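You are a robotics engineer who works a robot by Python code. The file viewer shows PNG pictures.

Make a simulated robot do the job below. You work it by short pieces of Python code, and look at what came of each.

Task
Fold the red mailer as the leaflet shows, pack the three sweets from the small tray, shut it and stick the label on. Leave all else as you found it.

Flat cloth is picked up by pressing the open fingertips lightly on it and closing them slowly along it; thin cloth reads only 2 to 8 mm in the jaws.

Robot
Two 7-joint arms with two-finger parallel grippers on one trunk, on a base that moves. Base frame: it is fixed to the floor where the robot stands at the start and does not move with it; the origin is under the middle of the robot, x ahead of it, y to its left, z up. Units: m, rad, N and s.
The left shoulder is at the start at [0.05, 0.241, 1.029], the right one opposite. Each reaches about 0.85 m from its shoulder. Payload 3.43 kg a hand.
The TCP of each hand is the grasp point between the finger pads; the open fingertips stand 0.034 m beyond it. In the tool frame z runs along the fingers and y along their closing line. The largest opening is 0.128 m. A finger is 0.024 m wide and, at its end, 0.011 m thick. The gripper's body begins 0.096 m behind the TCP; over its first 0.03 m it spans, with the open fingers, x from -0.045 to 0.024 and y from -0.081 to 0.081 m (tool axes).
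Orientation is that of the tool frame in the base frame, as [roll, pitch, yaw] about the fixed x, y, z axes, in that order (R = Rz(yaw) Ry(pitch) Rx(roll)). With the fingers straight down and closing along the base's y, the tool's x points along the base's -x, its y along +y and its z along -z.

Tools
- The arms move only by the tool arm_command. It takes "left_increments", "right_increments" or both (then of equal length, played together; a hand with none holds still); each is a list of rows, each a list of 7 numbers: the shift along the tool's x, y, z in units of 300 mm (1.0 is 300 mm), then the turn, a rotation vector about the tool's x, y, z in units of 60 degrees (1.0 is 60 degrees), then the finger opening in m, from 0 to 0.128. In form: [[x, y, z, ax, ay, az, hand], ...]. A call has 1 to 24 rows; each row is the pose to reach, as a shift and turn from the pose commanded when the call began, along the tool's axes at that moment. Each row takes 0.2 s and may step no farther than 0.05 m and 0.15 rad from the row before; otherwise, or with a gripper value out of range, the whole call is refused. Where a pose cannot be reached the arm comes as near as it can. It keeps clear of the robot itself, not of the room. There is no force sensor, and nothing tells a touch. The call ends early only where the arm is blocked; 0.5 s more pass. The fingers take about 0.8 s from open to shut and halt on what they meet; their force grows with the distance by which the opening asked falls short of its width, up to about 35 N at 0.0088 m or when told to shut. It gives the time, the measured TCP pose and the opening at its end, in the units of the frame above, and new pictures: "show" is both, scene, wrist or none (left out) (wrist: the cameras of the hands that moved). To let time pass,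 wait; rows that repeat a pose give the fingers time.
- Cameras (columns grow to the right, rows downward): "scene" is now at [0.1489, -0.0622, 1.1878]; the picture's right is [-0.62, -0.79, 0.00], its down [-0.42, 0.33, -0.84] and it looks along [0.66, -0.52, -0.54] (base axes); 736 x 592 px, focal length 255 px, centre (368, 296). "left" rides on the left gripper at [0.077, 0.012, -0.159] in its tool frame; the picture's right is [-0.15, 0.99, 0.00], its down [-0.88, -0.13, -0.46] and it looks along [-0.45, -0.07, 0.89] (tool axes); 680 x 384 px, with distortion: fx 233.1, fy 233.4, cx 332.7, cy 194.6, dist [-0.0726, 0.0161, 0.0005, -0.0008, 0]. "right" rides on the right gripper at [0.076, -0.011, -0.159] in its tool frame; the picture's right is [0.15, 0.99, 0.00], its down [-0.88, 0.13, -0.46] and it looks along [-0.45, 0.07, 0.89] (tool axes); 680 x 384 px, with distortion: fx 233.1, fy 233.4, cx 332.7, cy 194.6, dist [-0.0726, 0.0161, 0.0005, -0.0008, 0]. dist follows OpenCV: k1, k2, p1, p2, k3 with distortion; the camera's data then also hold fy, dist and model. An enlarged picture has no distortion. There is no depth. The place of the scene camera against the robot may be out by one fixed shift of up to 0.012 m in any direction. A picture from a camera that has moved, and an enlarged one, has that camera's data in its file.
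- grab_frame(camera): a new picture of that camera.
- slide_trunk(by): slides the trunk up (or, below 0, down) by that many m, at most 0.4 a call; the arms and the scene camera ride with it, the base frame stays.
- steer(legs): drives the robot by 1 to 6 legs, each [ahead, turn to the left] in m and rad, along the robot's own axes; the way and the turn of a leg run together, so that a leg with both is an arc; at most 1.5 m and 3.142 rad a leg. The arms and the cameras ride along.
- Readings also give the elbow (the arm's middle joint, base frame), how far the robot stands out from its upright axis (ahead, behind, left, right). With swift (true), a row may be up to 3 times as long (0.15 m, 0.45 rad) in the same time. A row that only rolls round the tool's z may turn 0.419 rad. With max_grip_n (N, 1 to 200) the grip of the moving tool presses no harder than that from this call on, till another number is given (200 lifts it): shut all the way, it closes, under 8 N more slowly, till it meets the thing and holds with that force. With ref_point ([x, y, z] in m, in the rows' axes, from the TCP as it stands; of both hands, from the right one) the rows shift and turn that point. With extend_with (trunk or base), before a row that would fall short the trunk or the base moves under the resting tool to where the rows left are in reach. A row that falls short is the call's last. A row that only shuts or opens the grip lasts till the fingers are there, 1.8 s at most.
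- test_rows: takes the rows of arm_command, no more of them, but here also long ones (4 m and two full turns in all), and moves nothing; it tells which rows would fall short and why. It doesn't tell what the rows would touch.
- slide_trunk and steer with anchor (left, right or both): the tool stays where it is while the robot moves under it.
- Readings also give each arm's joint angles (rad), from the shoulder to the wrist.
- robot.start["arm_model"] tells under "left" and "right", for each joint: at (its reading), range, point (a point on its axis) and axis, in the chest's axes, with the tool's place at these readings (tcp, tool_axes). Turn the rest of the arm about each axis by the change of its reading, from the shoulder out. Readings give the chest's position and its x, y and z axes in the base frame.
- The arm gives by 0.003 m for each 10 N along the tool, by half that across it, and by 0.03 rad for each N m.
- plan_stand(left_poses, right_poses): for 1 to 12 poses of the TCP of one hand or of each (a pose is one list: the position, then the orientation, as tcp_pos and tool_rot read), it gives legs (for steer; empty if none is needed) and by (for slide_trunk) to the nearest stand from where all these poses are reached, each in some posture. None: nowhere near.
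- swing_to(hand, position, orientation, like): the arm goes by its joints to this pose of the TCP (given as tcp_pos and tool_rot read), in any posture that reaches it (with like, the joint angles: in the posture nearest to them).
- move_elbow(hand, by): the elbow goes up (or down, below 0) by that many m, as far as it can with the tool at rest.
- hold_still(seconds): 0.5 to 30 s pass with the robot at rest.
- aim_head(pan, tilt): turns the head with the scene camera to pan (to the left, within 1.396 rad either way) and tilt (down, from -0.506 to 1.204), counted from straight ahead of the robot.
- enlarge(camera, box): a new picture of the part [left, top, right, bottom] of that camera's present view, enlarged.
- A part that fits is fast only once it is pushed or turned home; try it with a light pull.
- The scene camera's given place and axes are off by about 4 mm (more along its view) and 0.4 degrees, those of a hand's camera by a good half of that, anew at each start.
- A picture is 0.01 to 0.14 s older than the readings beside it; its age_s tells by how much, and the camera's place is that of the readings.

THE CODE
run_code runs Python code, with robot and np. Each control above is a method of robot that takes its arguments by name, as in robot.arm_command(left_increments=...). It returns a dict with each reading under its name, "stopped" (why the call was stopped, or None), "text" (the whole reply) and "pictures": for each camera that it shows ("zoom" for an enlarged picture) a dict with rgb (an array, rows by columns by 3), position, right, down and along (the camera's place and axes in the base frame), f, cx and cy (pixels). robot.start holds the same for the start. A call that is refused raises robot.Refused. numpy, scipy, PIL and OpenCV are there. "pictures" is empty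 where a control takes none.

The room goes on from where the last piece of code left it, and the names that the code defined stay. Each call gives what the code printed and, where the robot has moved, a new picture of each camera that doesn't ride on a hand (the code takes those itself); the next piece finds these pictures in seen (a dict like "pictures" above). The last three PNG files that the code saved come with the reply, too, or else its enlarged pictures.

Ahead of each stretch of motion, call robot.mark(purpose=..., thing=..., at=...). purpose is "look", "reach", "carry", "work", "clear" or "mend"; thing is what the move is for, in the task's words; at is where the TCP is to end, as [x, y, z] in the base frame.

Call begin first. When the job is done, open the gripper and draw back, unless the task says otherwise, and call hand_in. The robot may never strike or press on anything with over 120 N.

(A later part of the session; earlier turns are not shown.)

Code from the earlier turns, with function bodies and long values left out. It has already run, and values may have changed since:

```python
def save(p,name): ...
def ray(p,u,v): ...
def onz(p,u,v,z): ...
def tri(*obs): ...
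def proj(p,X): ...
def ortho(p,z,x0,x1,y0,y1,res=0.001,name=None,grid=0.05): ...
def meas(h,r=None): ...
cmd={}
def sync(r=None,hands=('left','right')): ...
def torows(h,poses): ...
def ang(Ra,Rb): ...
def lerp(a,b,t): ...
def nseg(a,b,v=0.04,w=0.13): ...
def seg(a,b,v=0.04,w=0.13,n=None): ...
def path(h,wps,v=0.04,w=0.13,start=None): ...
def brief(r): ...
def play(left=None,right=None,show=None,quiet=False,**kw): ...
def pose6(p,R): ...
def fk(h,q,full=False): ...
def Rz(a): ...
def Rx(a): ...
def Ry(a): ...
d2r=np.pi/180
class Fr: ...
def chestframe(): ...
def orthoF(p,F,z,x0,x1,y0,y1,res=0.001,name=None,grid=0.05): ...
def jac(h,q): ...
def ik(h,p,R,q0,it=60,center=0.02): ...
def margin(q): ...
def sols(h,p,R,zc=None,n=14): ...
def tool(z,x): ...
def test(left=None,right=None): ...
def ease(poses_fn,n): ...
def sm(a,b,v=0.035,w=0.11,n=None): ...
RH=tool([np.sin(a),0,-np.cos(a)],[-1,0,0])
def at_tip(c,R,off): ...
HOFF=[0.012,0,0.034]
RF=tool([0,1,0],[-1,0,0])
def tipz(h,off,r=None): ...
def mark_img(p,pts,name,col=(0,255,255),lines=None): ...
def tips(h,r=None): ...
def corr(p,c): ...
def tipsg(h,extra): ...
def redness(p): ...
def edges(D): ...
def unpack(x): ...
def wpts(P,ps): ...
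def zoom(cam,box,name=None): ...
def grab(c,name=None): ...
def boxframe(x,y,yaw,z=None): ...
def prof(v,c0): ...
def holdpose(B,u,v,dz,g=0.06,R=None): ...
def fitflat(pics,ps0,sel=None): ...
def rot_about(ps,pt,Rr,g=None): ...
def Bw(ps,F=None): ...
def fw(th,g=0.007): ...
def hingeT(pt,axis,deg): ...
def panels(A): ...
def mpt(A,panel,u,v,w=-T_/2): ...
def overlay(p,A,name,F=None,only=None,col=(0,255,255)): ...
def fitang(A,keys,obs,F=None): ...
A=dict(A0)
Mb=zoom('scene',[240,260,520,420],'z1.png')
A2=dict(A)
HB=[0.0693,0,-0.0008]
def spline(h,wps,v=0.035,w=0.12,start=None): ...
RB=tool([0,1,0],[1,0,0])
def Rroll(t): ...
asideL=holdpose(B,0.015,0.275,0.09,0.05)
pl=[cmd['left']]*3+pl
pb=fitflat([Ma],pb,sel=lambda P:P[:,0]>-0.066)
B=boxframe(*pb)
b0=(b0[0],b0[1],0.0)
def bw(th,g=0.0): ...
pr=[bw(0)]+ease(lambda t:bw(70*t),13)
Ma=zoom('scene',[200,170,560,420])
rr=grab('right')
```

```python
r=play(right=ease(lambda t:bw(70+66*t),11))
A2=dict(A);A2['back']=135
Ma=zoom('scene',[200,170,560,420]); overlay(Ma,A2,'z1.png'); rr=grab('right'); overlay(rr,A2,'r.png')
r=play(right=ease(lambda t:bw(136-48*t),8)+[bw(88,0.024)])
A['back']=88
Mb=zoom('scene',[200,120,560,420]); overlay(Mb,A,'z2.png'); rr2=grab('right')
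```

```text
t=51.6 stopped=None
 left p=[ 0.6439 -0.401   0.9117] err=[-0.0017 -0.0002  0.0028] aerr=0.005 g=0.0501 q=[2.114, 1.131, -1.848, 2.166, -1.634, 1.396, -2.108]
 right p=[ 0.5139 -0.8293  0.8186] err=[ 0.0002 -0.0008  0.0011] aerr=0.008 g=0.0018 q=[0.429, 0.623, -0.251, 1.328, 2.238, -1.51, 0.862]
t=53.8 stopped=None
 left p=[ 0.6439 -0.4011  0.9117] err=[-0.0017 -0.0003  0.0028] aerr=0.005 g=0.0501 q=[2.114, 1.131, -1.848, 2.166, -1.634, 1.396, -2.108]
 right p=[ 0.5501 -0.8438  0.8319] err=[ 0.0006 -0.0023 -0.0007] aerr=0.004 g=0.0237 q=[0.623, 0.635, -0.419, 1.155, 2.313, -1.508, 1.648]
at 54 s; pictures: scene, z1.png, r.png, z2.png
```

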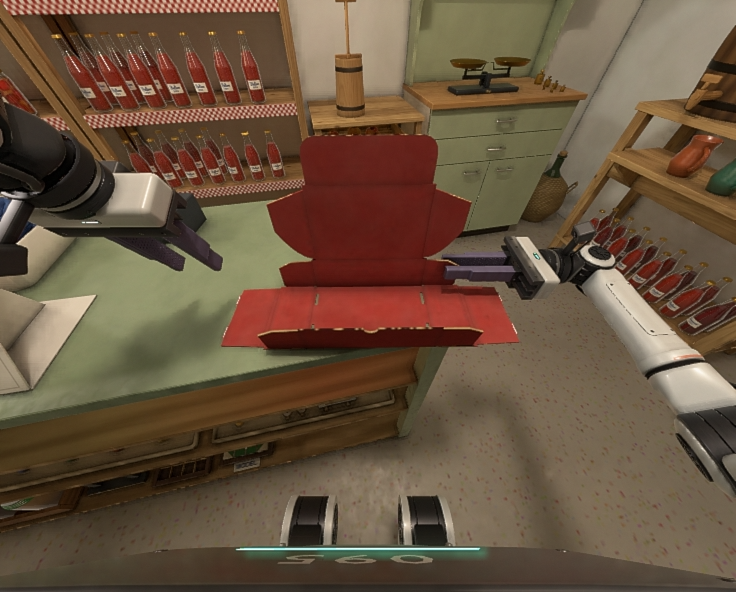

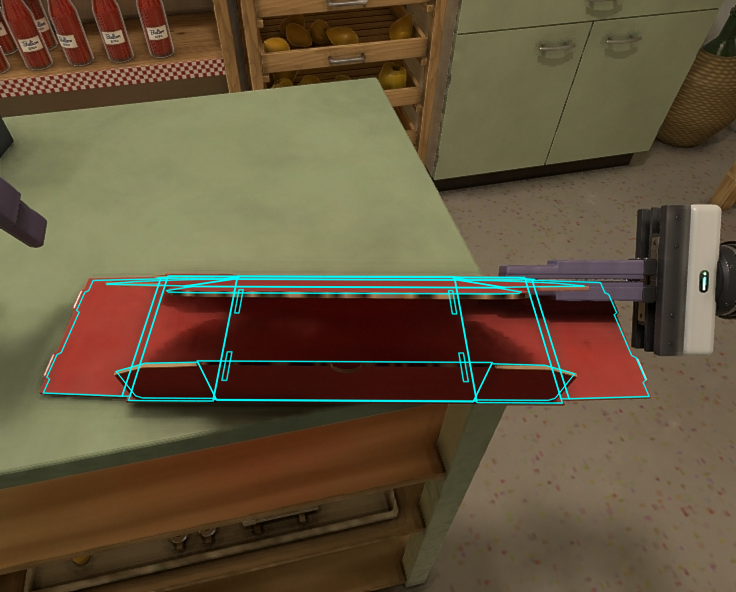

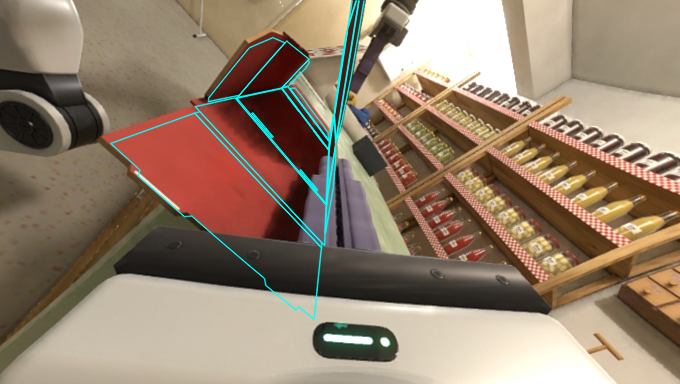

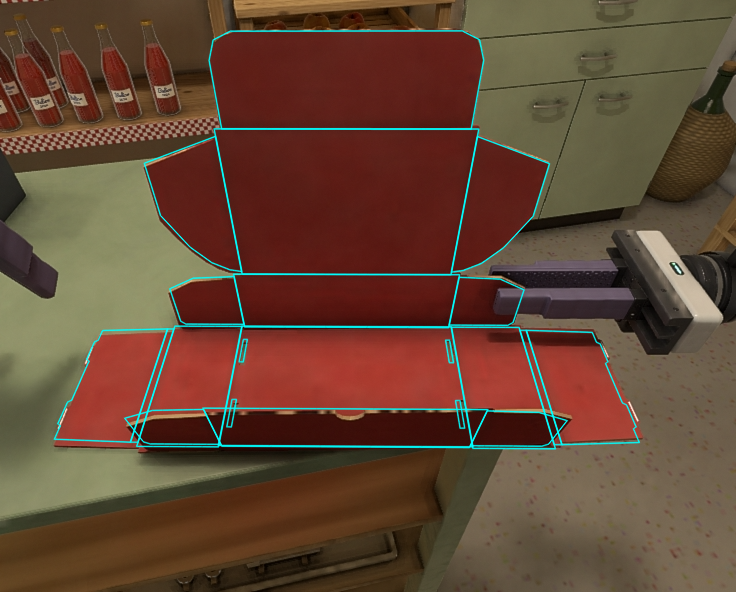

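```python
flapsel=lambda P:(np.abs(P[:,0])<0.066)&(np.abs(P[:,1])>0.19)
pb=fitflat([Mb],pb,sel=flapsel);B=boxframe(*pb)
# finger end as points in tool axes (y measured outward from the pad)
prof_=[(0,0.034),(0.004,0.034)]+[(0.004+0.007*np.sin(t),0.027+0.007*np.cos(t)) for t in np.linspace(0.3,np.pi/2,5)]
def fingerpts(g,sides=(1,-1)): return np.array([[sx*0.012,sy*(g/2+y),z] for sy in sides for sx in(-1,1) for y,z in prof_])
def touch(R,g,sides,pt,n,soft=0.002):
    """TCP position so that the finger end touches the plane (pt, outer normal n) at pt"""
    F=fingerpts(g,sides)@R.T;d=F@n;w=np.exp(-(d-d.min())/soft);c=(F*w[:,None]).sum(0)/w.sum()
    p=np.array(pt)-c;return p+n*(np.dot(pt,n)-np.dot(p,n)-d.min())
pi_=20*d2r
RE=tool([0,np.cos(pi_),-np.sin(pi_)],[0,0,1]);print(RE)
def earpose(phi,f,s,R,g,sides,r_=0.046,z=0.030,lean=0):
    # f=+1 back, -1 front ; s=-1 right, +1 left
    a=phi*d2r;e=np.array([-f*np.sin(a),s*np.cos(a),0]);n=np.array([f*np.cos(a),s*np.sin(a),0])
    c=np.array([f*(0.0693+lean),s*0.1045,0]);p=touch(R,g,sides,c+e*r_+n*0.0012,n)
    p[2]=z-(R@np.array([0.012,0,0.034]))[2]
    return (p,R,g)
rear=(1,) if RE[0,1]>0 else (-1,)
arcB=[earpose(t,1,-1,RE,0.026,rear,lean=0.001+0.004*max(0,t-90)/48) for t in np.linspace(0,139,13)]
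for p in arcB: print(p[0]+RE@[0,0,0.034])
holdL=holdpose(B,0.010,0.032,-0.0075,0.10)
pl=spline('left',[holdpose(B,0.010,0.15,0.075,0.08),holdpose(B,0.010,0.05,0.035,0.10),holdpose(B,0.010,0.032,0.008,0.10)],v=0.035);pl+=seg(pl[-1],holdL,n=3)
pr=sm(cmd['right'],Bw((arcB[0][0]+[0.008,0,0],RE,0.026)),n=6)
test(pl,pr+[Bw(p) for p in arcB])
```

```text
fit [ 0.4396 -0.0057] 1.0114180109963817 28 0.5
[[ 0.      1.      0.    ]
 [ 0.342  -0.      0.9397]
 [ 0.9397  0.     -0.342 ]]
[ 0.0585 -0.1504  0.0187]
[ 0.0497 -0.1516  0.0187]
[ 0.0407 -0.1505  0.0187]
[ 0.032  -0.1471  0.0187]
[ 0.0243 -0.1418  0.0187]
[ 0.0177 -0.1349  0.0187]
[ 0.0123 -0.1267  0.0187]
[ 0.0084 -0.1175  0.0187]
[ 0.0066 -0.1076  0.0187]
[ 0.0074 -0.0981  0.0187]
[ 0.0102 -0.0888  0.0187]
[ 0.0147 -0.0801  0.0187]
[ 0.0209 -0.0723  0.0187]
left every row is in reach
right every row is in reach
at 54 s; pictures: scene
```

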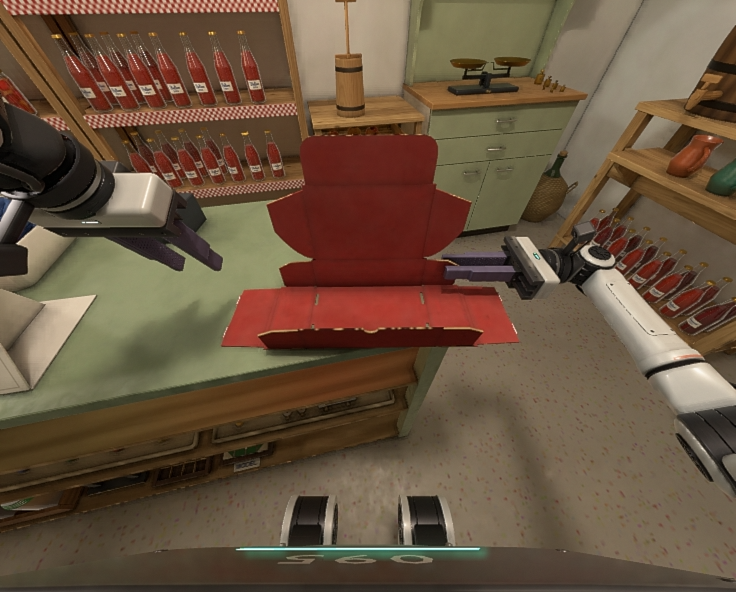

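```python
robot.mark(purpose='reach',thing='red mailer',at=holdL[0].tolist())
r=play(pl,pr);print(tipz('left',HOFF))
robot.mark(purpose='work',thing='right back ear of the red mailer',at=Bw(arcB[-1])[0].tolist())
r=play(right=[Bw(p) for p in arcB])
A2=dict(A);A2['beR']=139
Ma=zoom('scene',[330,230,530,380]); overlay(Ma,A2,'z1.png'); rr=zoom('right',[220,60,460,250]); overlay(rr,A2,'z2.png');l=grab('left');overlay(l,A2,'l.png')
```

```text
t=56.7 stopped=None
 left p=[ 0.5553 -0.6283  0.8182] err=[ 0.0007 -0.0005  0.0068] aerr=0.011 g=0.1004 q=[1.881, 0.291, -1.873, 1.99, -1.834, 1.323, -1.375]
 right p=[ 0.543  -0.8511  0.8146] err=[ 0.0001 -0.001   0.0012] aerr=0.005 g=0.0259 q=[0.719, 0.757, -0.55, 1.29, 2.115, -1.463, 1.749]
[0.4502 0.0262 0.7824]
t=59.6 stopped=None
 left p=[ 0.5558 -0.6279  0.8183] err=[ 0.0012 -0.0001  0.0069] aerr=0.011 g=0.1002 q=[1.881, 0.295, -1.874, 1.99, -1.834, 1.325, -1.374]
 right p=[ 0.5235 -0.764   0.8148] err=[-0.0011 -0.0026  0.0014] aerr=0.012 g=0.0256 q=[0.586, 0.77, -0.567, 1.63, 2.047, -1.237, 1.92]
at 60 s; pictures: scene, z1.png, z2.png, l.png
```

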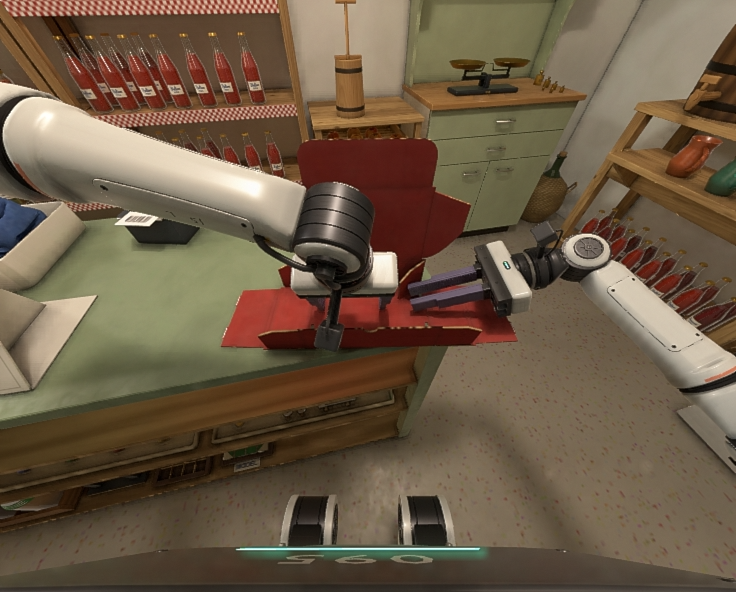

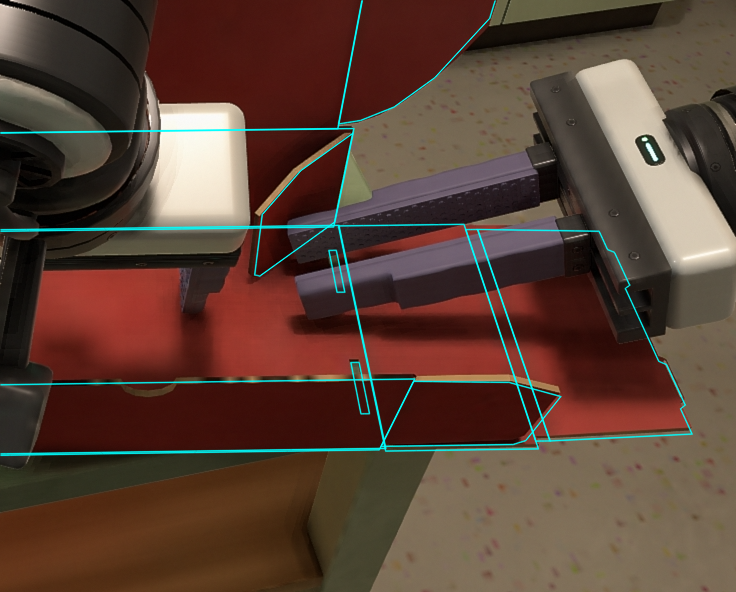

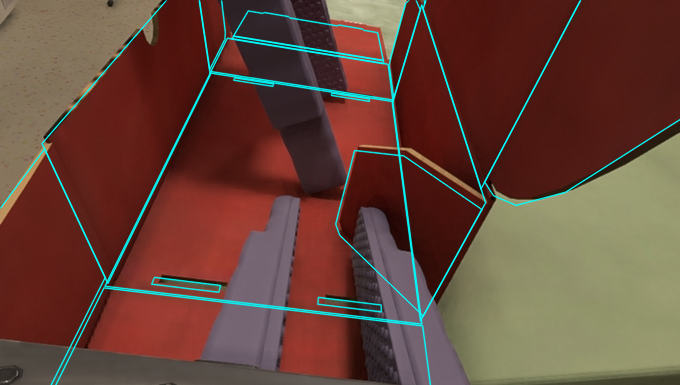

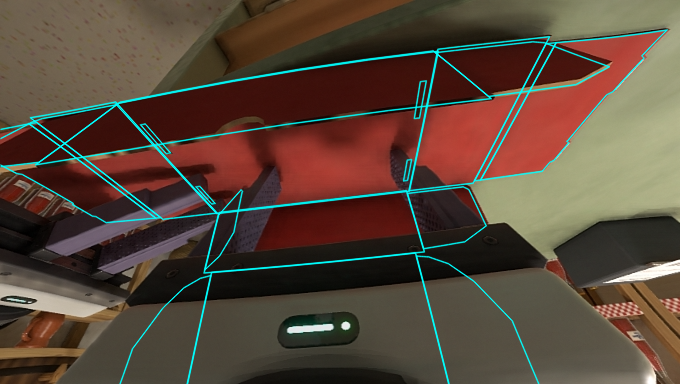

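```python
def tippose(c,R,g): return (at_tip(c,R,[0,0,0.034]),R,g)
arcF=[earpose(t,-1,-1,RE,0.0,(1,-1),lean=0.003) for t in np.linspace(0,139,13)]
for p in arcF[::3]: print(p[0]+RE@[0,0,0.034])
zt=0.0187
pr=spline('right',[Bw(tippose([0.005,-0.11,zt],RE,0.02)),Bw(tippose([-0.02,-0.16,zt],RE,0.0)),Bw(tippose([-0.055,-0.186,zt],RE,0.0)),Bw(tippose([-0.093,-0.184,zt],RE,0.0)),Bw(tippose([-0.096,-0.158,zt],RE,0.0))],v=0.025)
arc=[Bw(p) for p in arcF]
test(None,pr+arc)
robot.mark(purpose='work',thing='right front ear of the red mailer',at=arc[-1][0].tolist())
r=play(right=pr+arc)
A['beR']=90;A2=dict(A);A2['feR']=139
Ma=zoom('scene',[330,230,530,380]); overlay(Ma,A2,'z1.png'); rr=zoom('right',[220,60,460,250]); overlay(rr,A2,'z2.png');l=grab('left');overlay(l,A2,'l.png')
```

```text
[-0.0845 -0.146   0.0187]
[-0.0569 -0.1442  0.0187]
[-0.0351 -0.1258  0.0187]
[-0.0234 -0.0987  0.0187]
[-0.0319 -0.0724  0.0187]
right every row is in reach
t=64.3 stopped=None
 left p=[ 0.5558 -0.6278  0.8182] err=[ 0.0012 -0.      0.0068] aerr=0.013 g=0.1002 q=[1.883, 0.293, -1.873, 1.991, -1.833, 1.326, -1.374]
 right p=[ 0.4758 -0.7478  0.8145] err=[ 0.0012 -0.0031  0.0011] aerr=0.007 g=0.0000 q=[0.443, 0.894, -0.527, 1.843, 2.086, -1.143, 1.943]
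at 64 s; pictures: scene, z1.png, z2.png, l.png
```

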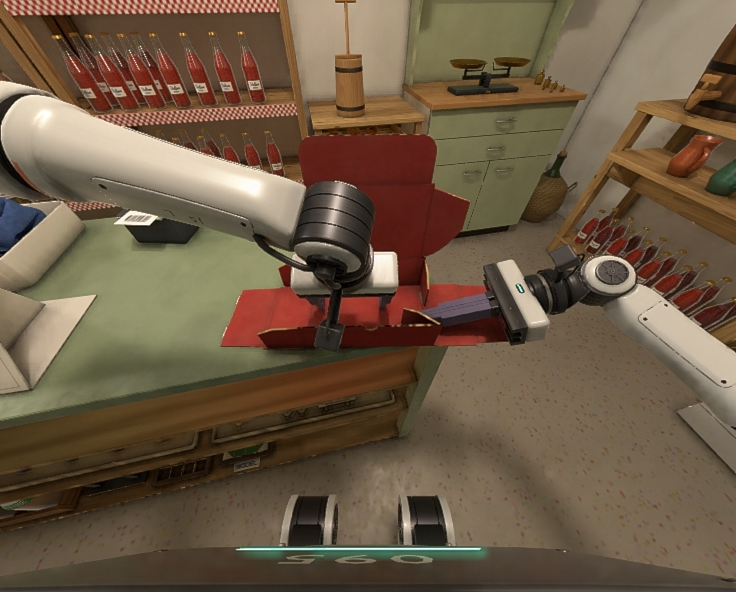

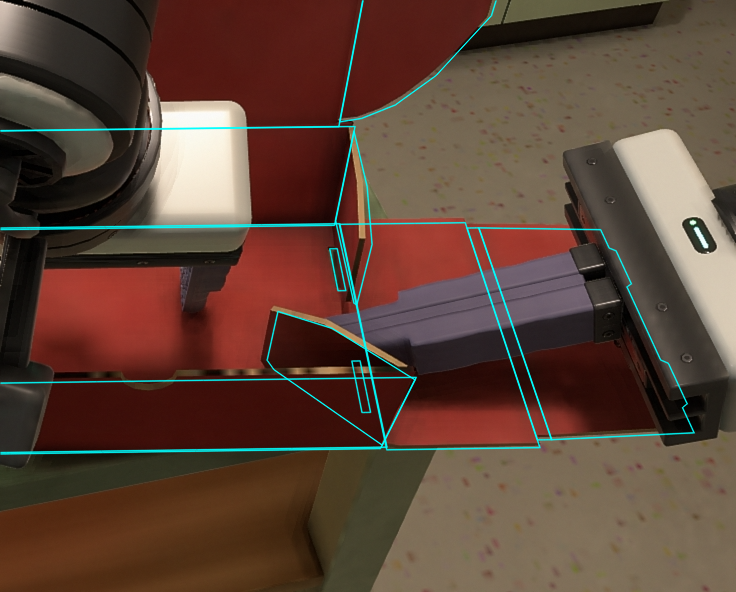

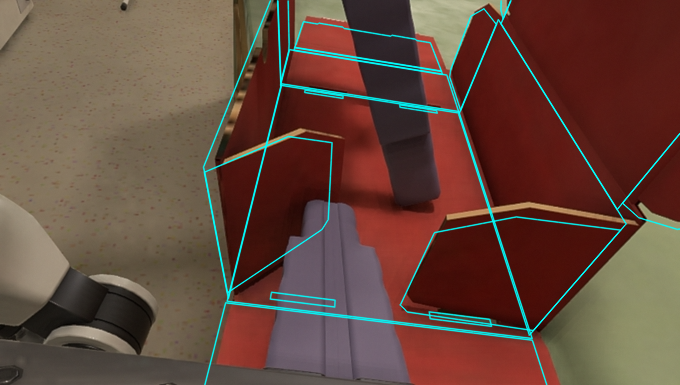

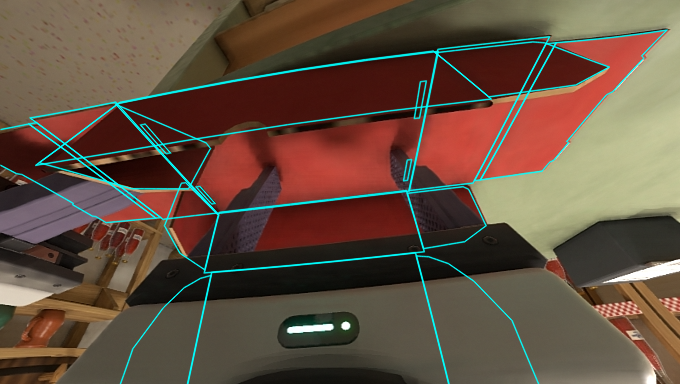

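```python
def presspose(B,u,v,dz,R,g=0.0):
    return B.pose(touch(R,g,(1,-1),np.array([u,v,dz]),np.array([0,0,1.])),R,g)
RH2=Rx(-15*d2r)@RH
def sidepose(th,s,R,r_,u=0.0,g=0.0):
    a=th*d2r;e=np.array([0,s*np.cos(a),np.sin(a)]);n=np.array([0,s*np.sin(a),-np.cos(a)])
    p=touch(R,g,(1,-1),np.array([u,s*0.1072,-0.0012])+e*r_+n*0.0012,n);p[0]=u;return (p,R,g)
raiseR=[sidepose(t,-1,RF,0.060-0.016*t/89) for t in np.linspace(8,89,10)]
for p in raiseR[::3]: print(p[0]+RF@[0,0,0.034])
def Rb_(beta): return Rx(-beta*d2r)@RF
print(Rb_(90))
def clamp(beta,g,wl,s=-1,ol=0.1084,u=0.0,R=None):
    R=Rb_(beta) if R is None else R
    sy=1 if (R[:,1]@np.array([0,s*np.sin(beta*d2r),-np.cos(beta*d2r)]))>0 else -1
    return (np.array([u,s*ol,wl])-R@np.array([0,sy*g/2,0.034]),R,g)
CL=[(0,0.058,0.042),(10,0.066,0.043),(20,0.070,0.044),(30,0.072,0.044),(40,0.072,0.044),(50,0.069,0.044),(60,0.063,0.043),(68,0.056,0.040),(75,0.048,0.035),(81,0.039,0.029),(86,0.028,0.024),(89,0.018,0.021),(90,0.010,0.020)]
for b_,g,wl in CL:
    o=0.1084-g*np.sin(b_*d2r)-0.103;w=wl+g*np.cos(b_*d2r)-0.069;print(b_,'psi %.0f rho %.3f'%(np.degrees(np.arctan2(-o,w)),np.hypot(o,w)))
Rmid=lerp((0,RE,0),(0,RF,0),0.5)[1]
pr=spline('right',[Bw(tippose([-0.035,-0.125,0.022],RE,0)),Bw(tippose([-0.07,-0.172,0.026],lerp((0,RE,0),(0,RF,0),0.3)[1],0)),Bw(tippose([-0.108,-0.178,0.012],lerp((0,RE,0),(0,RF,0),0.65)[1],0)),Bw(tippose([-0.105,-0.175,-0.032],lerp((0,RE,0),(0,RF,0),0.92)[1],0)),Bw(tippose([-0.05,-0.172,-0.036],RF,0)),Bw(tippose([0.0,-0.165,-0.030],RF,0))],v=0.028,w=0.14)
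holdL=presspose(B,0.006,0.056,-0.007,RH2)
a0=cmd['left'];up=(a0[0]+[0,0,0.017],a0[1],0.10)
pl=[a0]*3+[lerp(a0,up,0.6),up]+[(p,R,0.0) for p,R,g in seg(up,presspose(B,0.006,0.056,0.008,RH2),n=6)]+seg(presspose(B,0.006,0.056,0.008,RH2),holdL,n=3)
print(len(pl),len(pr))
test(pl,pr+[Bw(p) for p in raiseR]+[Bw(clamp(*c)) for c in CL])
```

```text
[ 0.     -0.1611 -0.0049]
[ 0.     -0.1494  0.0192]
[ 0.     -0.1307  0.0348]
[ 0.     -0.1092  0.0425]
[[-1.  0.  0.]
 [ 0.  1.  0.]
 [ 0.  0. -1.]]
0 psi -10 rho 0.031
10 psi 9 rho 0.039
20 psi 24 rho 0.045
30 psi 39 rho 0.048
40 psi 54 rho 0.051
50 psi 68 rho 0.051
60 psi 84 rho 0.049
68 psi 100 rho 0.047
75 psi 118 rho 0.046
81 psi 136 rho 0.047
86 psi 152 rho 0.049
89 psi 165 rho 0.049
90 psi 175 rho 0.049
14 18
left every row is in reach
right every row is in reach
at 64 s; pictures: scene
```

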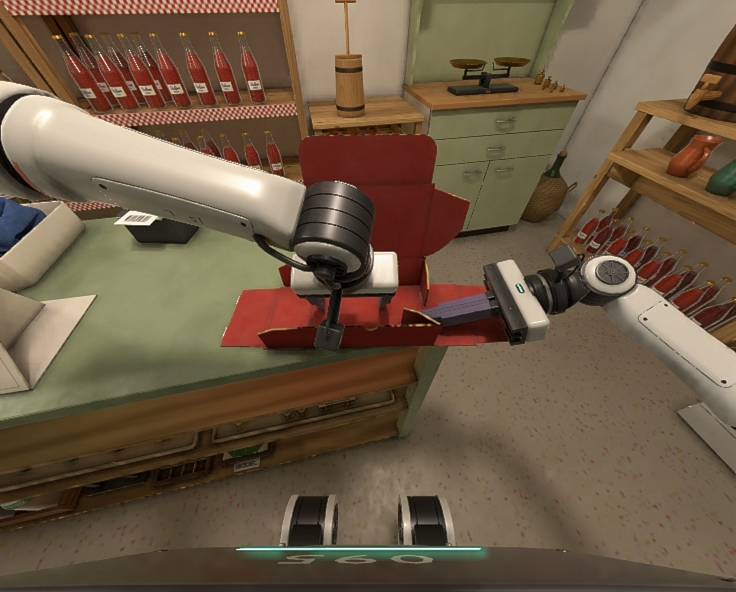

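```python
robot.mark(purpose='reach',thing='right side wall of the red mailer',at=pr[-1][0].tolist())
r=play(pl,pr)
A['beR']=93;A['feR']=91
Ma=zoom('scene',[200,200,560,420]); pb=fitflat([Ma],pb,sel=flapsel);B=boxframe(*pb)
Ma=zoom('scene',[330,230,530,380]); overlay(Ma,A,'z1.png'); l=grab('left');overlay(l,A,'l.png')
```

```text
t=68.4 stopped=None
 left p=[ 0.5594 -0.5995  0.8182] err=[-0.001  -0.0006  0.0062] aerr=0.011 g=0.0000 q=[1.815, 0.602, -1.852, 2.178, -1.976, 1.119, -1.363]
 right p=[ 0.4731 -0.8446  0.7523] err=[-0.0014 -0.     -0.0007] aerr=0.005 g=0.0000 q=[0.323, 0.567, -0.141, 1.201, 2.149, -1.677, -0.065]
fit [ 0.4398 -0.0048] 1.2902666998332273 22 0.49
at 68 s; pictures: scene, z1.png, l.png
```

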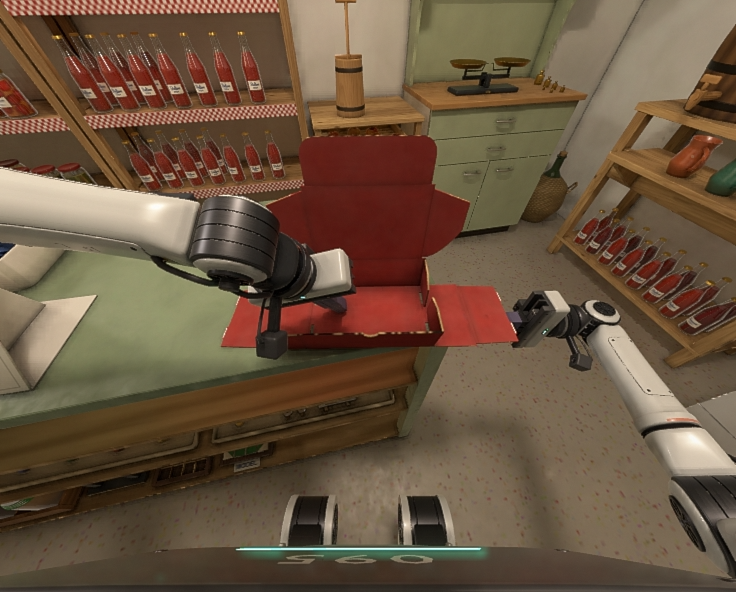

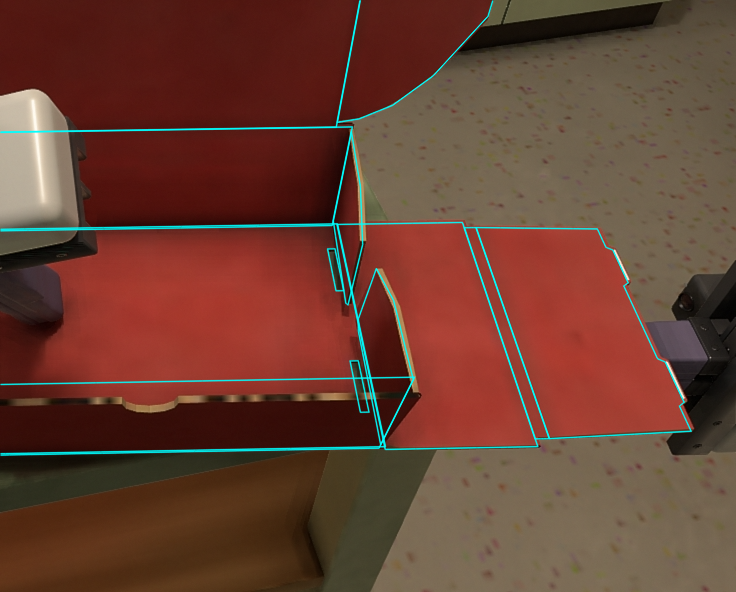

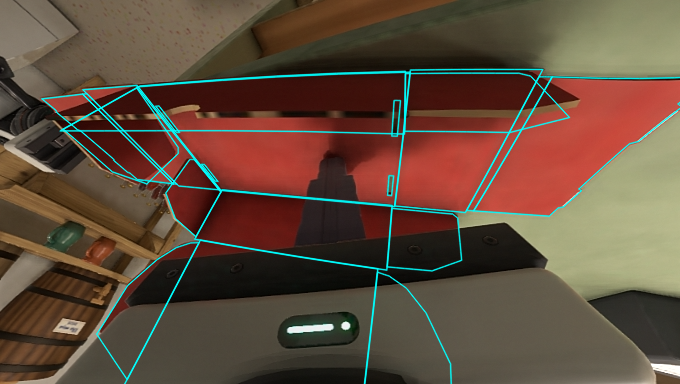

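```python
fitang(A,['front'],[(Ma,(418,394),'front',-.137,-.1045)])
pr=seg(cmd['right'],Bw(raiseR[0]),n=2)+[Bw(p) for p in raiseR[1:]]
c0=clamp(0,0.056,0.042,ol=0.1095)
e_=raiseR[-1]
pr+=[Bw((lerp(e_,c0,t)[0],RF,g)) for t,g in((0.0,0.02),(0.25,0.04),(0.6,0.056),(0.9,0.056),(1,0.056))]
robot.mark(purpose='work',thing='right side wall of the red mailer',at=pr[-1][0].tolist())
r=play(right=pr)
A['sideR']=89
Ma=zoom('scene',[330,230,530,380]); overlay(Ma,A,'z1.png'); l=zoom('left',[0,40,280,240]);overlay(l,A,'l.png'); rr=grab('right');overlay(rr,A,'r.png')
```

```text
{'front': 77.7} [-1.  0.]
t=72.4 stopped=None
 left p=[ 0.5596 -0.5992  0.8182] err=[-0.0008 -0.0003  0.0062] aerr=0.011 g=0.0000 q=[1.815, 0.602, -1.852, 2.178, -1.976, 1.121, -1.363]
 right p=[ 0.4928 -0.7919  0.8535] err=[-0.0007 -0.0005  0.0005] aerr=0.004 g=0.0556 q=[0.339, 0.586, -0.141, 1.573, 2.162, -1.471, 0.26]
at 72 s; pictures: scene, z1.png, l.png, r.png
```

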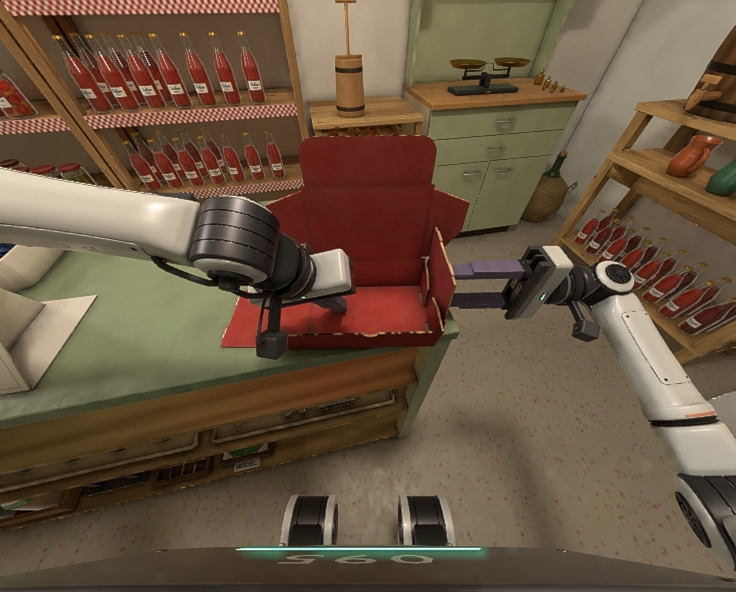

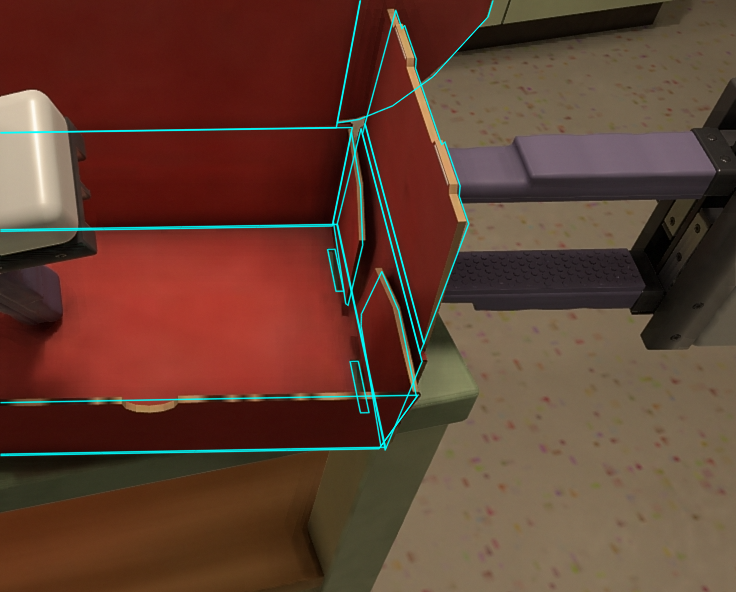

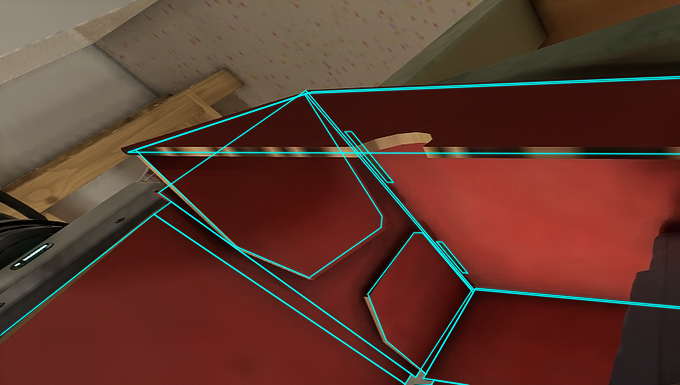

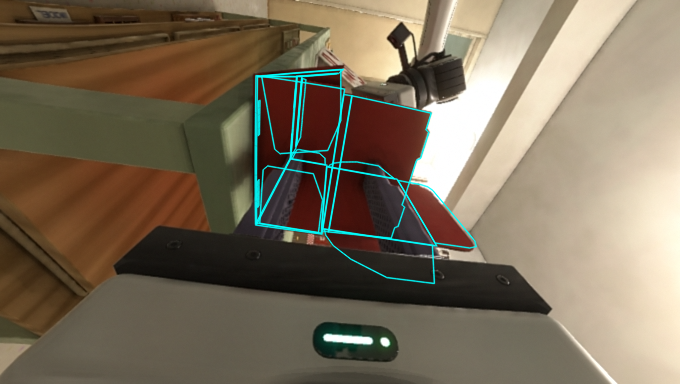

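```python
CLa=np.array(CL,float)
def clampseq(b0_,b1_,n,mk=clamp):
    bs=np.linspace(b0_,b1_,n+1)[1:];out=[]
    for i,b_ in enumerate(bs):
        g=np.interp(b_,CLa[:,0],CLa[:,1]);wl=np.interp(b_,CLa[:,0],CLa[:,2]);p,R,_=mk(b_,g,wl)
        out.append(Bw((p,R,np.interp(bs[min(i+1,n-1)],CLa[:,0],CLa[:,1]))))
    return out
pr=clampseq(0,68,11)
robot.mark(purpose='work',thing='right inner wall of the red mailer',at=pr[-1][0].tolist())
r=play(right=pr)
A['spR']=55;A['inR']=48
Ma=zoom('scene',[330,230,530,380]); overlay(Ma,A,'z1.png'); l=zoom('left',[0,40,280,240],'l.png'); rr=zoom('right',[200,60,480,260],'r.png')
```

```text
t=75.0 stopped=None
 left p=[ 0.5597 -0.599   0.8182] err=[-0.0007 -0.0001  0.0062] aerr=0.010 g=0.0000 q=[1.815, 0.602, -1.852, 2.178, -1.976, 1.121, -1.363]
 right p=[ 0.5084 -0.7469  0.8669] err=[-0.0003 -0.0013  0.0019] aerr=0.008 g=0.0556 q=[1.155, 0.6, -0.838, 1.836, 1.525, -1.775, 1.098]
at 75 s; pictures: scene, z1.png, l.png, r.png
```

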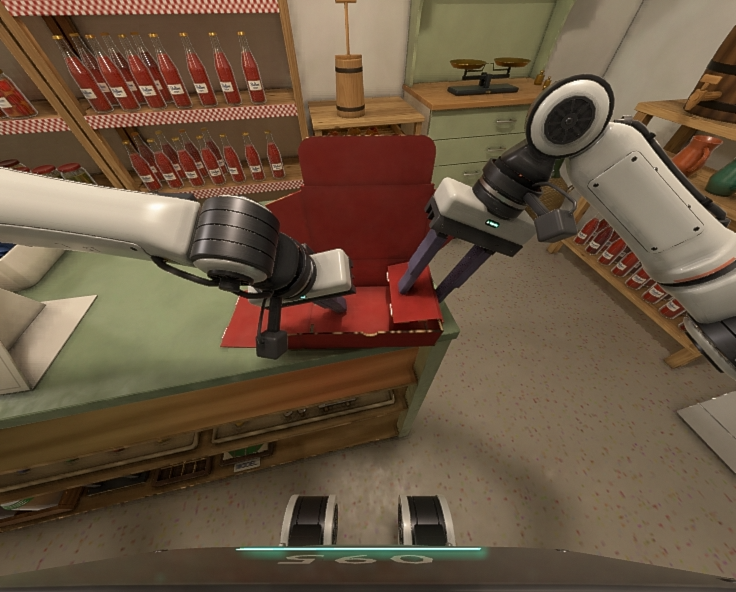

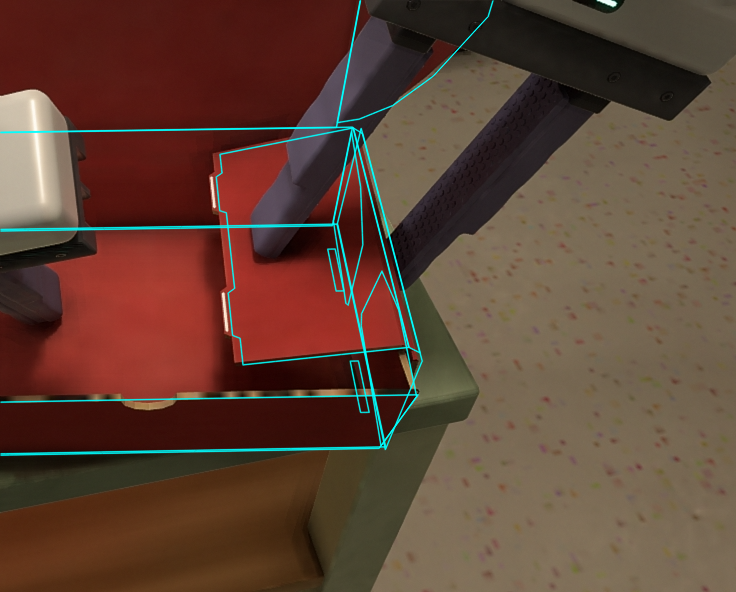

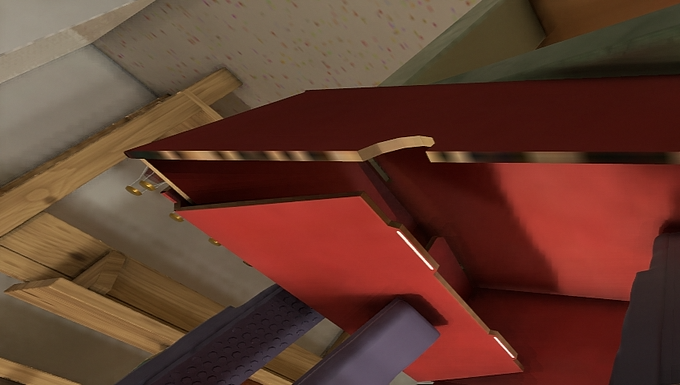

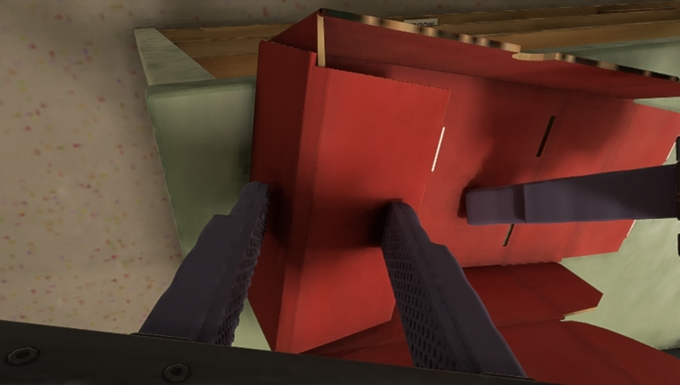

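```python
seq=[(72,0.052,0.037),(76,0.047,0.034),(80,0.041,0.030),(83,0.035,0.027),(86,0.029,0.024),(88,0.023,0.022),(89,0.018,0.021)]
def clampl(seq,mk=clamp):
    out=[]
    for i,c in enumerate(seq):
        p,R,_=mk(*c);out.append(Bw((p,R,seq[min(i+1,len(seq)-1)][1])))
    return out
pr=clampl(seq)
robot.mark(purpose='work',thing='right inner wall of the red mailer',at=pr[-1][0].tolist())
r=play(right=pr)
A['spR']=88;A['inR']=80
Ma=zoom('scene',[380,260,480,360],'z1.png'); l=zoom('left',[60,60,260,220],'l.png'); rr=zoom('right',[220,60,460,260],'r.png')
```

```text
t=76.7 stopped=None
 left p=[ 0.5594 -0.599   0.8178] err=[-0.001  -0.0001  0.0058] aerr=0.016 g=0.0000 q=[1.838, 0.599, -1.864, 2.176, -1.962, 1.108, -1.361]
 right p=[ 0.5097 -0.7462  0.8589] err=[0.0025 0.0039 0.0207] aerr=0.027 g=0.0280 q=[1.466, 0.508, -1.229, 1.761, 1.541, -1.831, 1.216]
at 77 s; pictures: scene, z1.png, l.png, r.png
```

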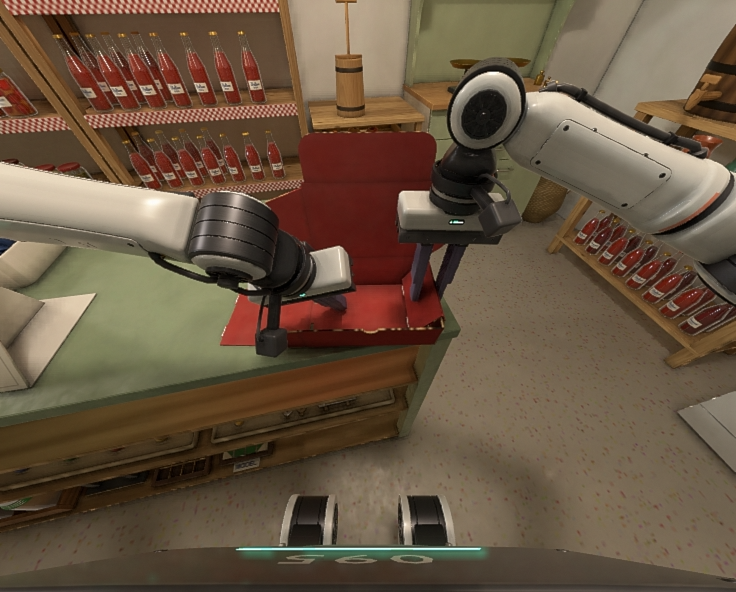

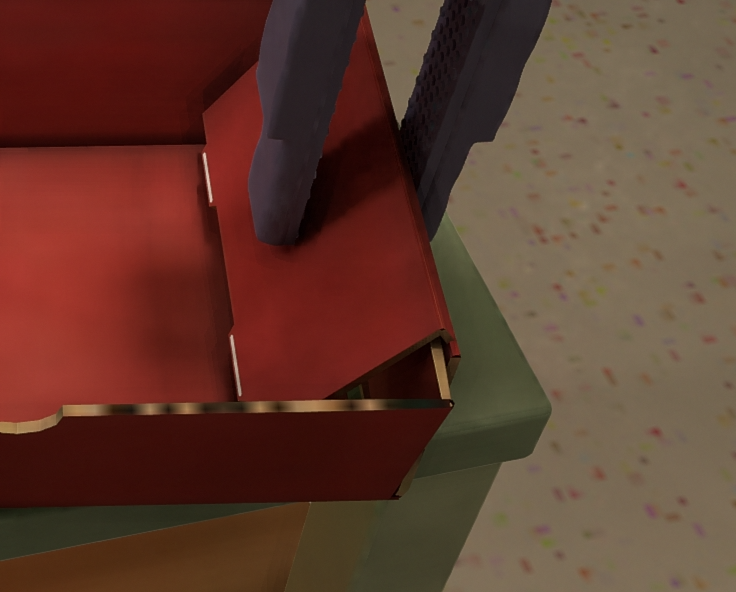

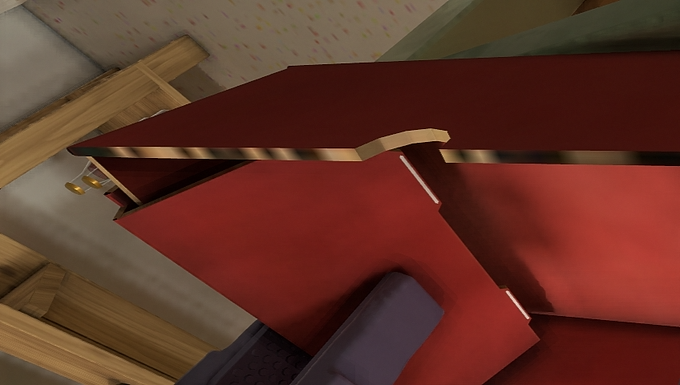

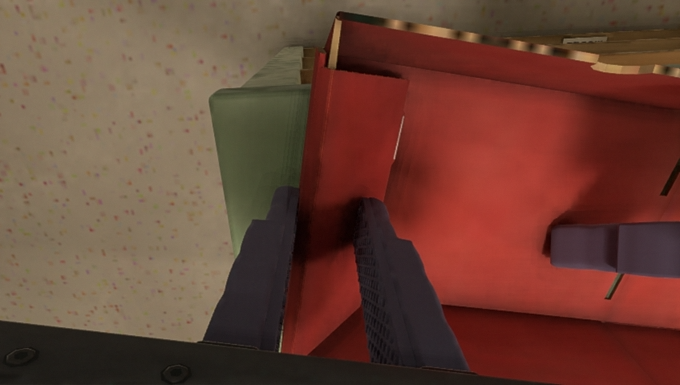

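```python
A3=dict(A);A3.update(spR=50,inR=85,front=80)
fitang(A3,['sideR','spR','inR','front'],[(Ma,(459,357),'sideR',-.07,-.1765),(Ma,(443,331),'inR',-.066,-.183),(Ma,(204,114),'inR',.0635,-.249),(l,(539,341),'inR',.0635,-.249),(l,(114,219),'inR',-.066,-.183),(l,(70,151),'front',-.137,-.1045),(Ma,(452,403),'front',-.137,-.1045)])
Z1=zoom('scene',[420,305,460,345],'z1.png'); Z2=zoom('right',[310,60,390,130],'z2.png'); Z3=zoom('left',[50,95,130,160],'z3.png')
print(B.l(tips('right')))
```

```text
{'sideR': 89.3, 'spR': 37.5, 'inR': 106.9, 'front': 79.1} [-1. -0.  1.  0.  2. -2.  1.  1.  2. -1.  4. -2. -0.  2.]
[[ 0.0134 -0.1081  0.0415]
 [-0.0106 -0.108   0.0412]
 [ 0.0136 -0.0801  0.0426]
 [-0.0104 -0.08    0.0424]]
at 77 s; pictures: z1.png, z2.png, z3.png
```

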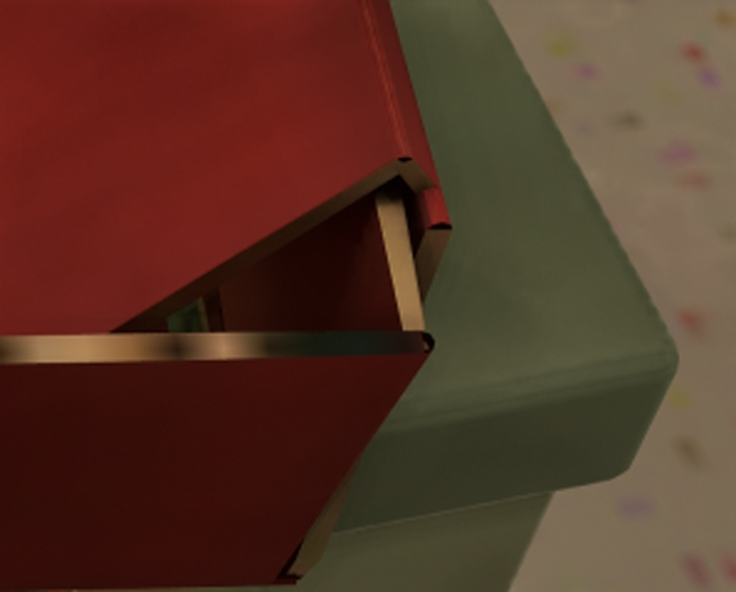

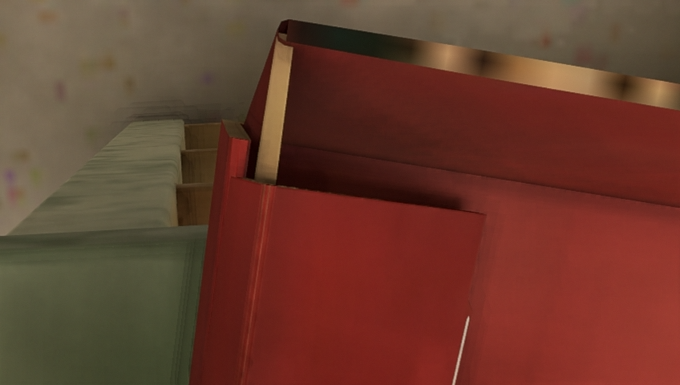

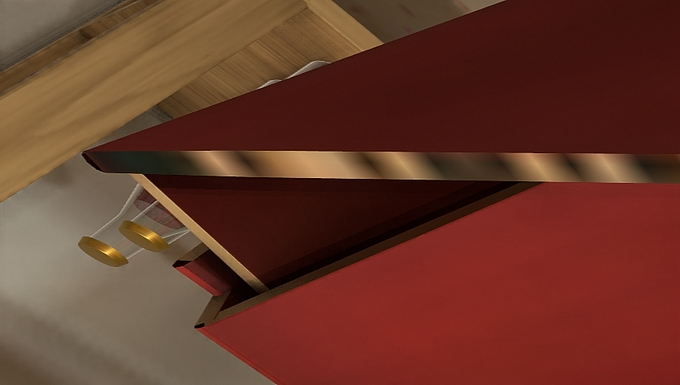

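```python
pm,Rm_=meas('right');c=cmd['right']
rel=(np.array([c[0][0],c[0][1],pm[2]+0.0005])+0.5*np.r_[(pm-c[0])[:2],0],c[1],0.020)
robot.mark(purpose='mend',thing='right inner wall of the red mailer',at=rel[0].tolist())
r=play(right=seg(c,rel,n=3),max_grip_n=10)
Ma=zoom('scene',[200,200,560,420]); l=grab('left'); pb2=fitflat([Ma],pb,sel=flapsel)
A3['front']=79
overlay(Ma,A3,'z1.png');overlay(l,A3,'l.png')
def wallgrip(th,v,xs,lean=20,z0=0.004,g=0.05,f=-1):
    # gripper astride the front wall standing at angle th; finger ends z0 above the hinge
    R=tool([0,-np.sin(lean*d2r),-np.cos(lean*d2r)],[0,xs,0]);c=np.array([f*0.0693,v,z0+0.012*abs(np.sin(lean*d2r))])
    return rot_about(tippose(c,R,g),[f*0.0693,0,-0.0012],Ry(-f*(th-90)*d2r))
for xs in(1,-1):
    g0=wallgrip(79,0.045,xs);hi=(g0[0]+[-0.012,0.025,0.08],g0[1],0.05);a0=B.loc(cmd['left'])
    pl=spline('left',[Bw((a0[0]+[0,0.005,0.05],lerp(a0,hi,0.25)[1],0.02)),Bw((a0[0]+[-0.03,0.01,0.085],lerp(a0,hi,0.7)[1],0.04)),Bw(hi),Bw(g0)],w=0.14)
    test(pl+[Bw(wallgrip(91,0.045,xs))])
```

```text
t=77.9 stopped=None
 left p=[ 0.5603 -0.5988  0.8187] err=[-0.0001  0.0001  0.0067] aerr=0.011 g=0.0000 q=[1.841, 0.599, -1.862, 2.178, -1.957, 1.108, -1.361]
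 right p=[ 0.5108 -0.7474  0.8599] err=[0.0024 0.0008 0.0005] aerr=0.008 g=0.0304 q=[1.552, 0.511, -1.326, 1.751, 1.6, -1.782, 1.22]
fit [ 0.4337 -0.005 ] -0.23383250414942128 10 0.32
left left hand would fall short: row 12, 13, 14, 15, 16 (row 12: joint 7 at its end (1 is at the shoulder); short by 0.017 m and 0.175 rad; another posture of the arm reaches the last pose; with extend_with the robot looks for a place from which the rows are in reach)
left every row is in reach
at 78 s; pictures: scene, z1.png, l.png
```

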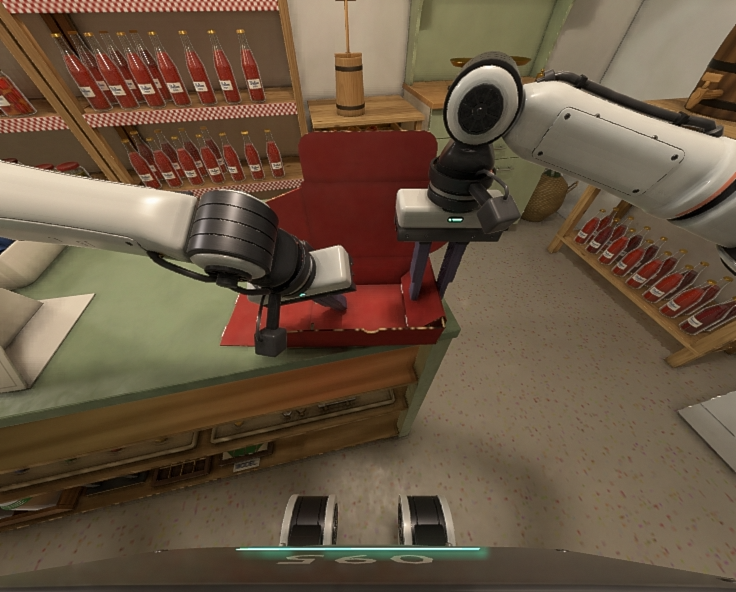

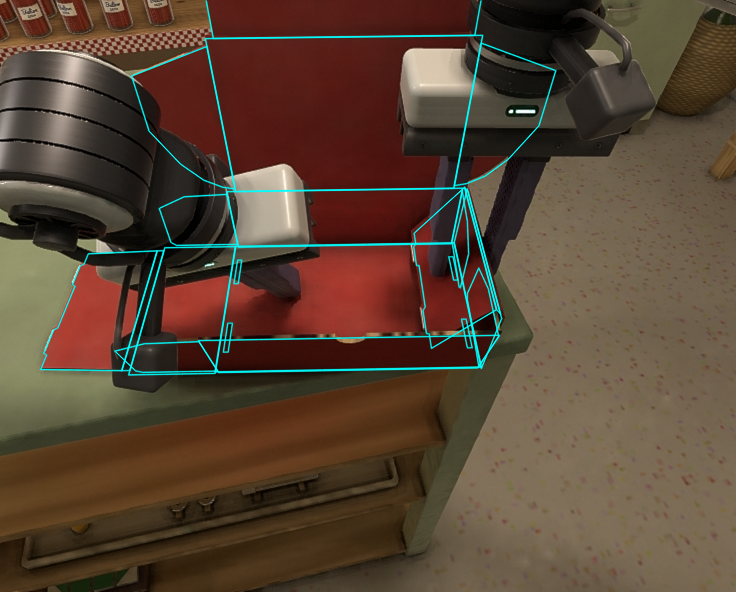

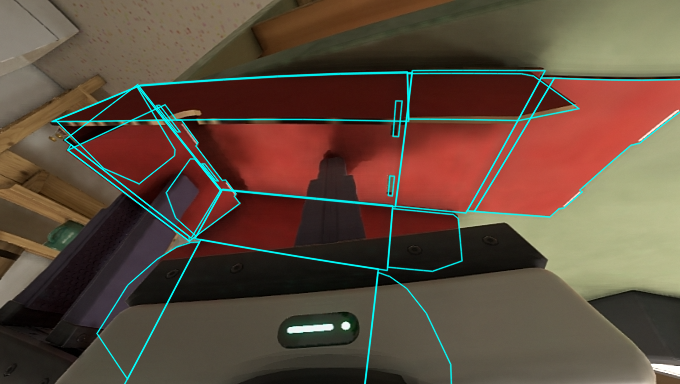

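```python
g0=wallgrip(79,0.045,-1,g=0.03);hi=(g0[0]+[-0.016,0.028,0.078],g0[1],0.04);a0=B.loc(cmd['left'])
pl=spline('left',[Bw((a0[0]+[-0.005,0.008,0.05],lerp(a0,hi,0.25)[1],0.0)),Bw((a0[0]+[-0.04,0.014,0.09],lerp(a0,hi,0.7)[1],0.04)),Bw(hi),Bw(g0)],w=0.14,v=0.03)
robot.mark(purpose='mend',thing='front wall of the red mailer',at=pl[-1][0].tolist())
r=play(left=pl)
Ma=zoom('scene',[280,230,500,380]); l=grab('left'); rr=grab('right')
overlay(Ma,A3,'z1.png');overlay(l,A3,'l.png');overlay(rr,A3,'r.png')
```

```text
t=82.1 stopped=None
 left p=[ 0.4826 -0.5774  0.8229] err=[-0.0007 -0.0002  0.0006] aerr=0.002 g=0.0299 q=[1.798, 0.703, -1.759, 2.285, -1.674, 1.084, 0.042]
 right p=[ 0.509  -0.7493  0.8593] err=[ 0.0006 -0.0011 -0.0001] aerr=0.003 g=0.0241 q=[1.546, 0.515, -1.33, 1.751, 1.599, -1.784, 1.216]
at 82 s; pictures: scene, z1.png, l.png, r.png
```

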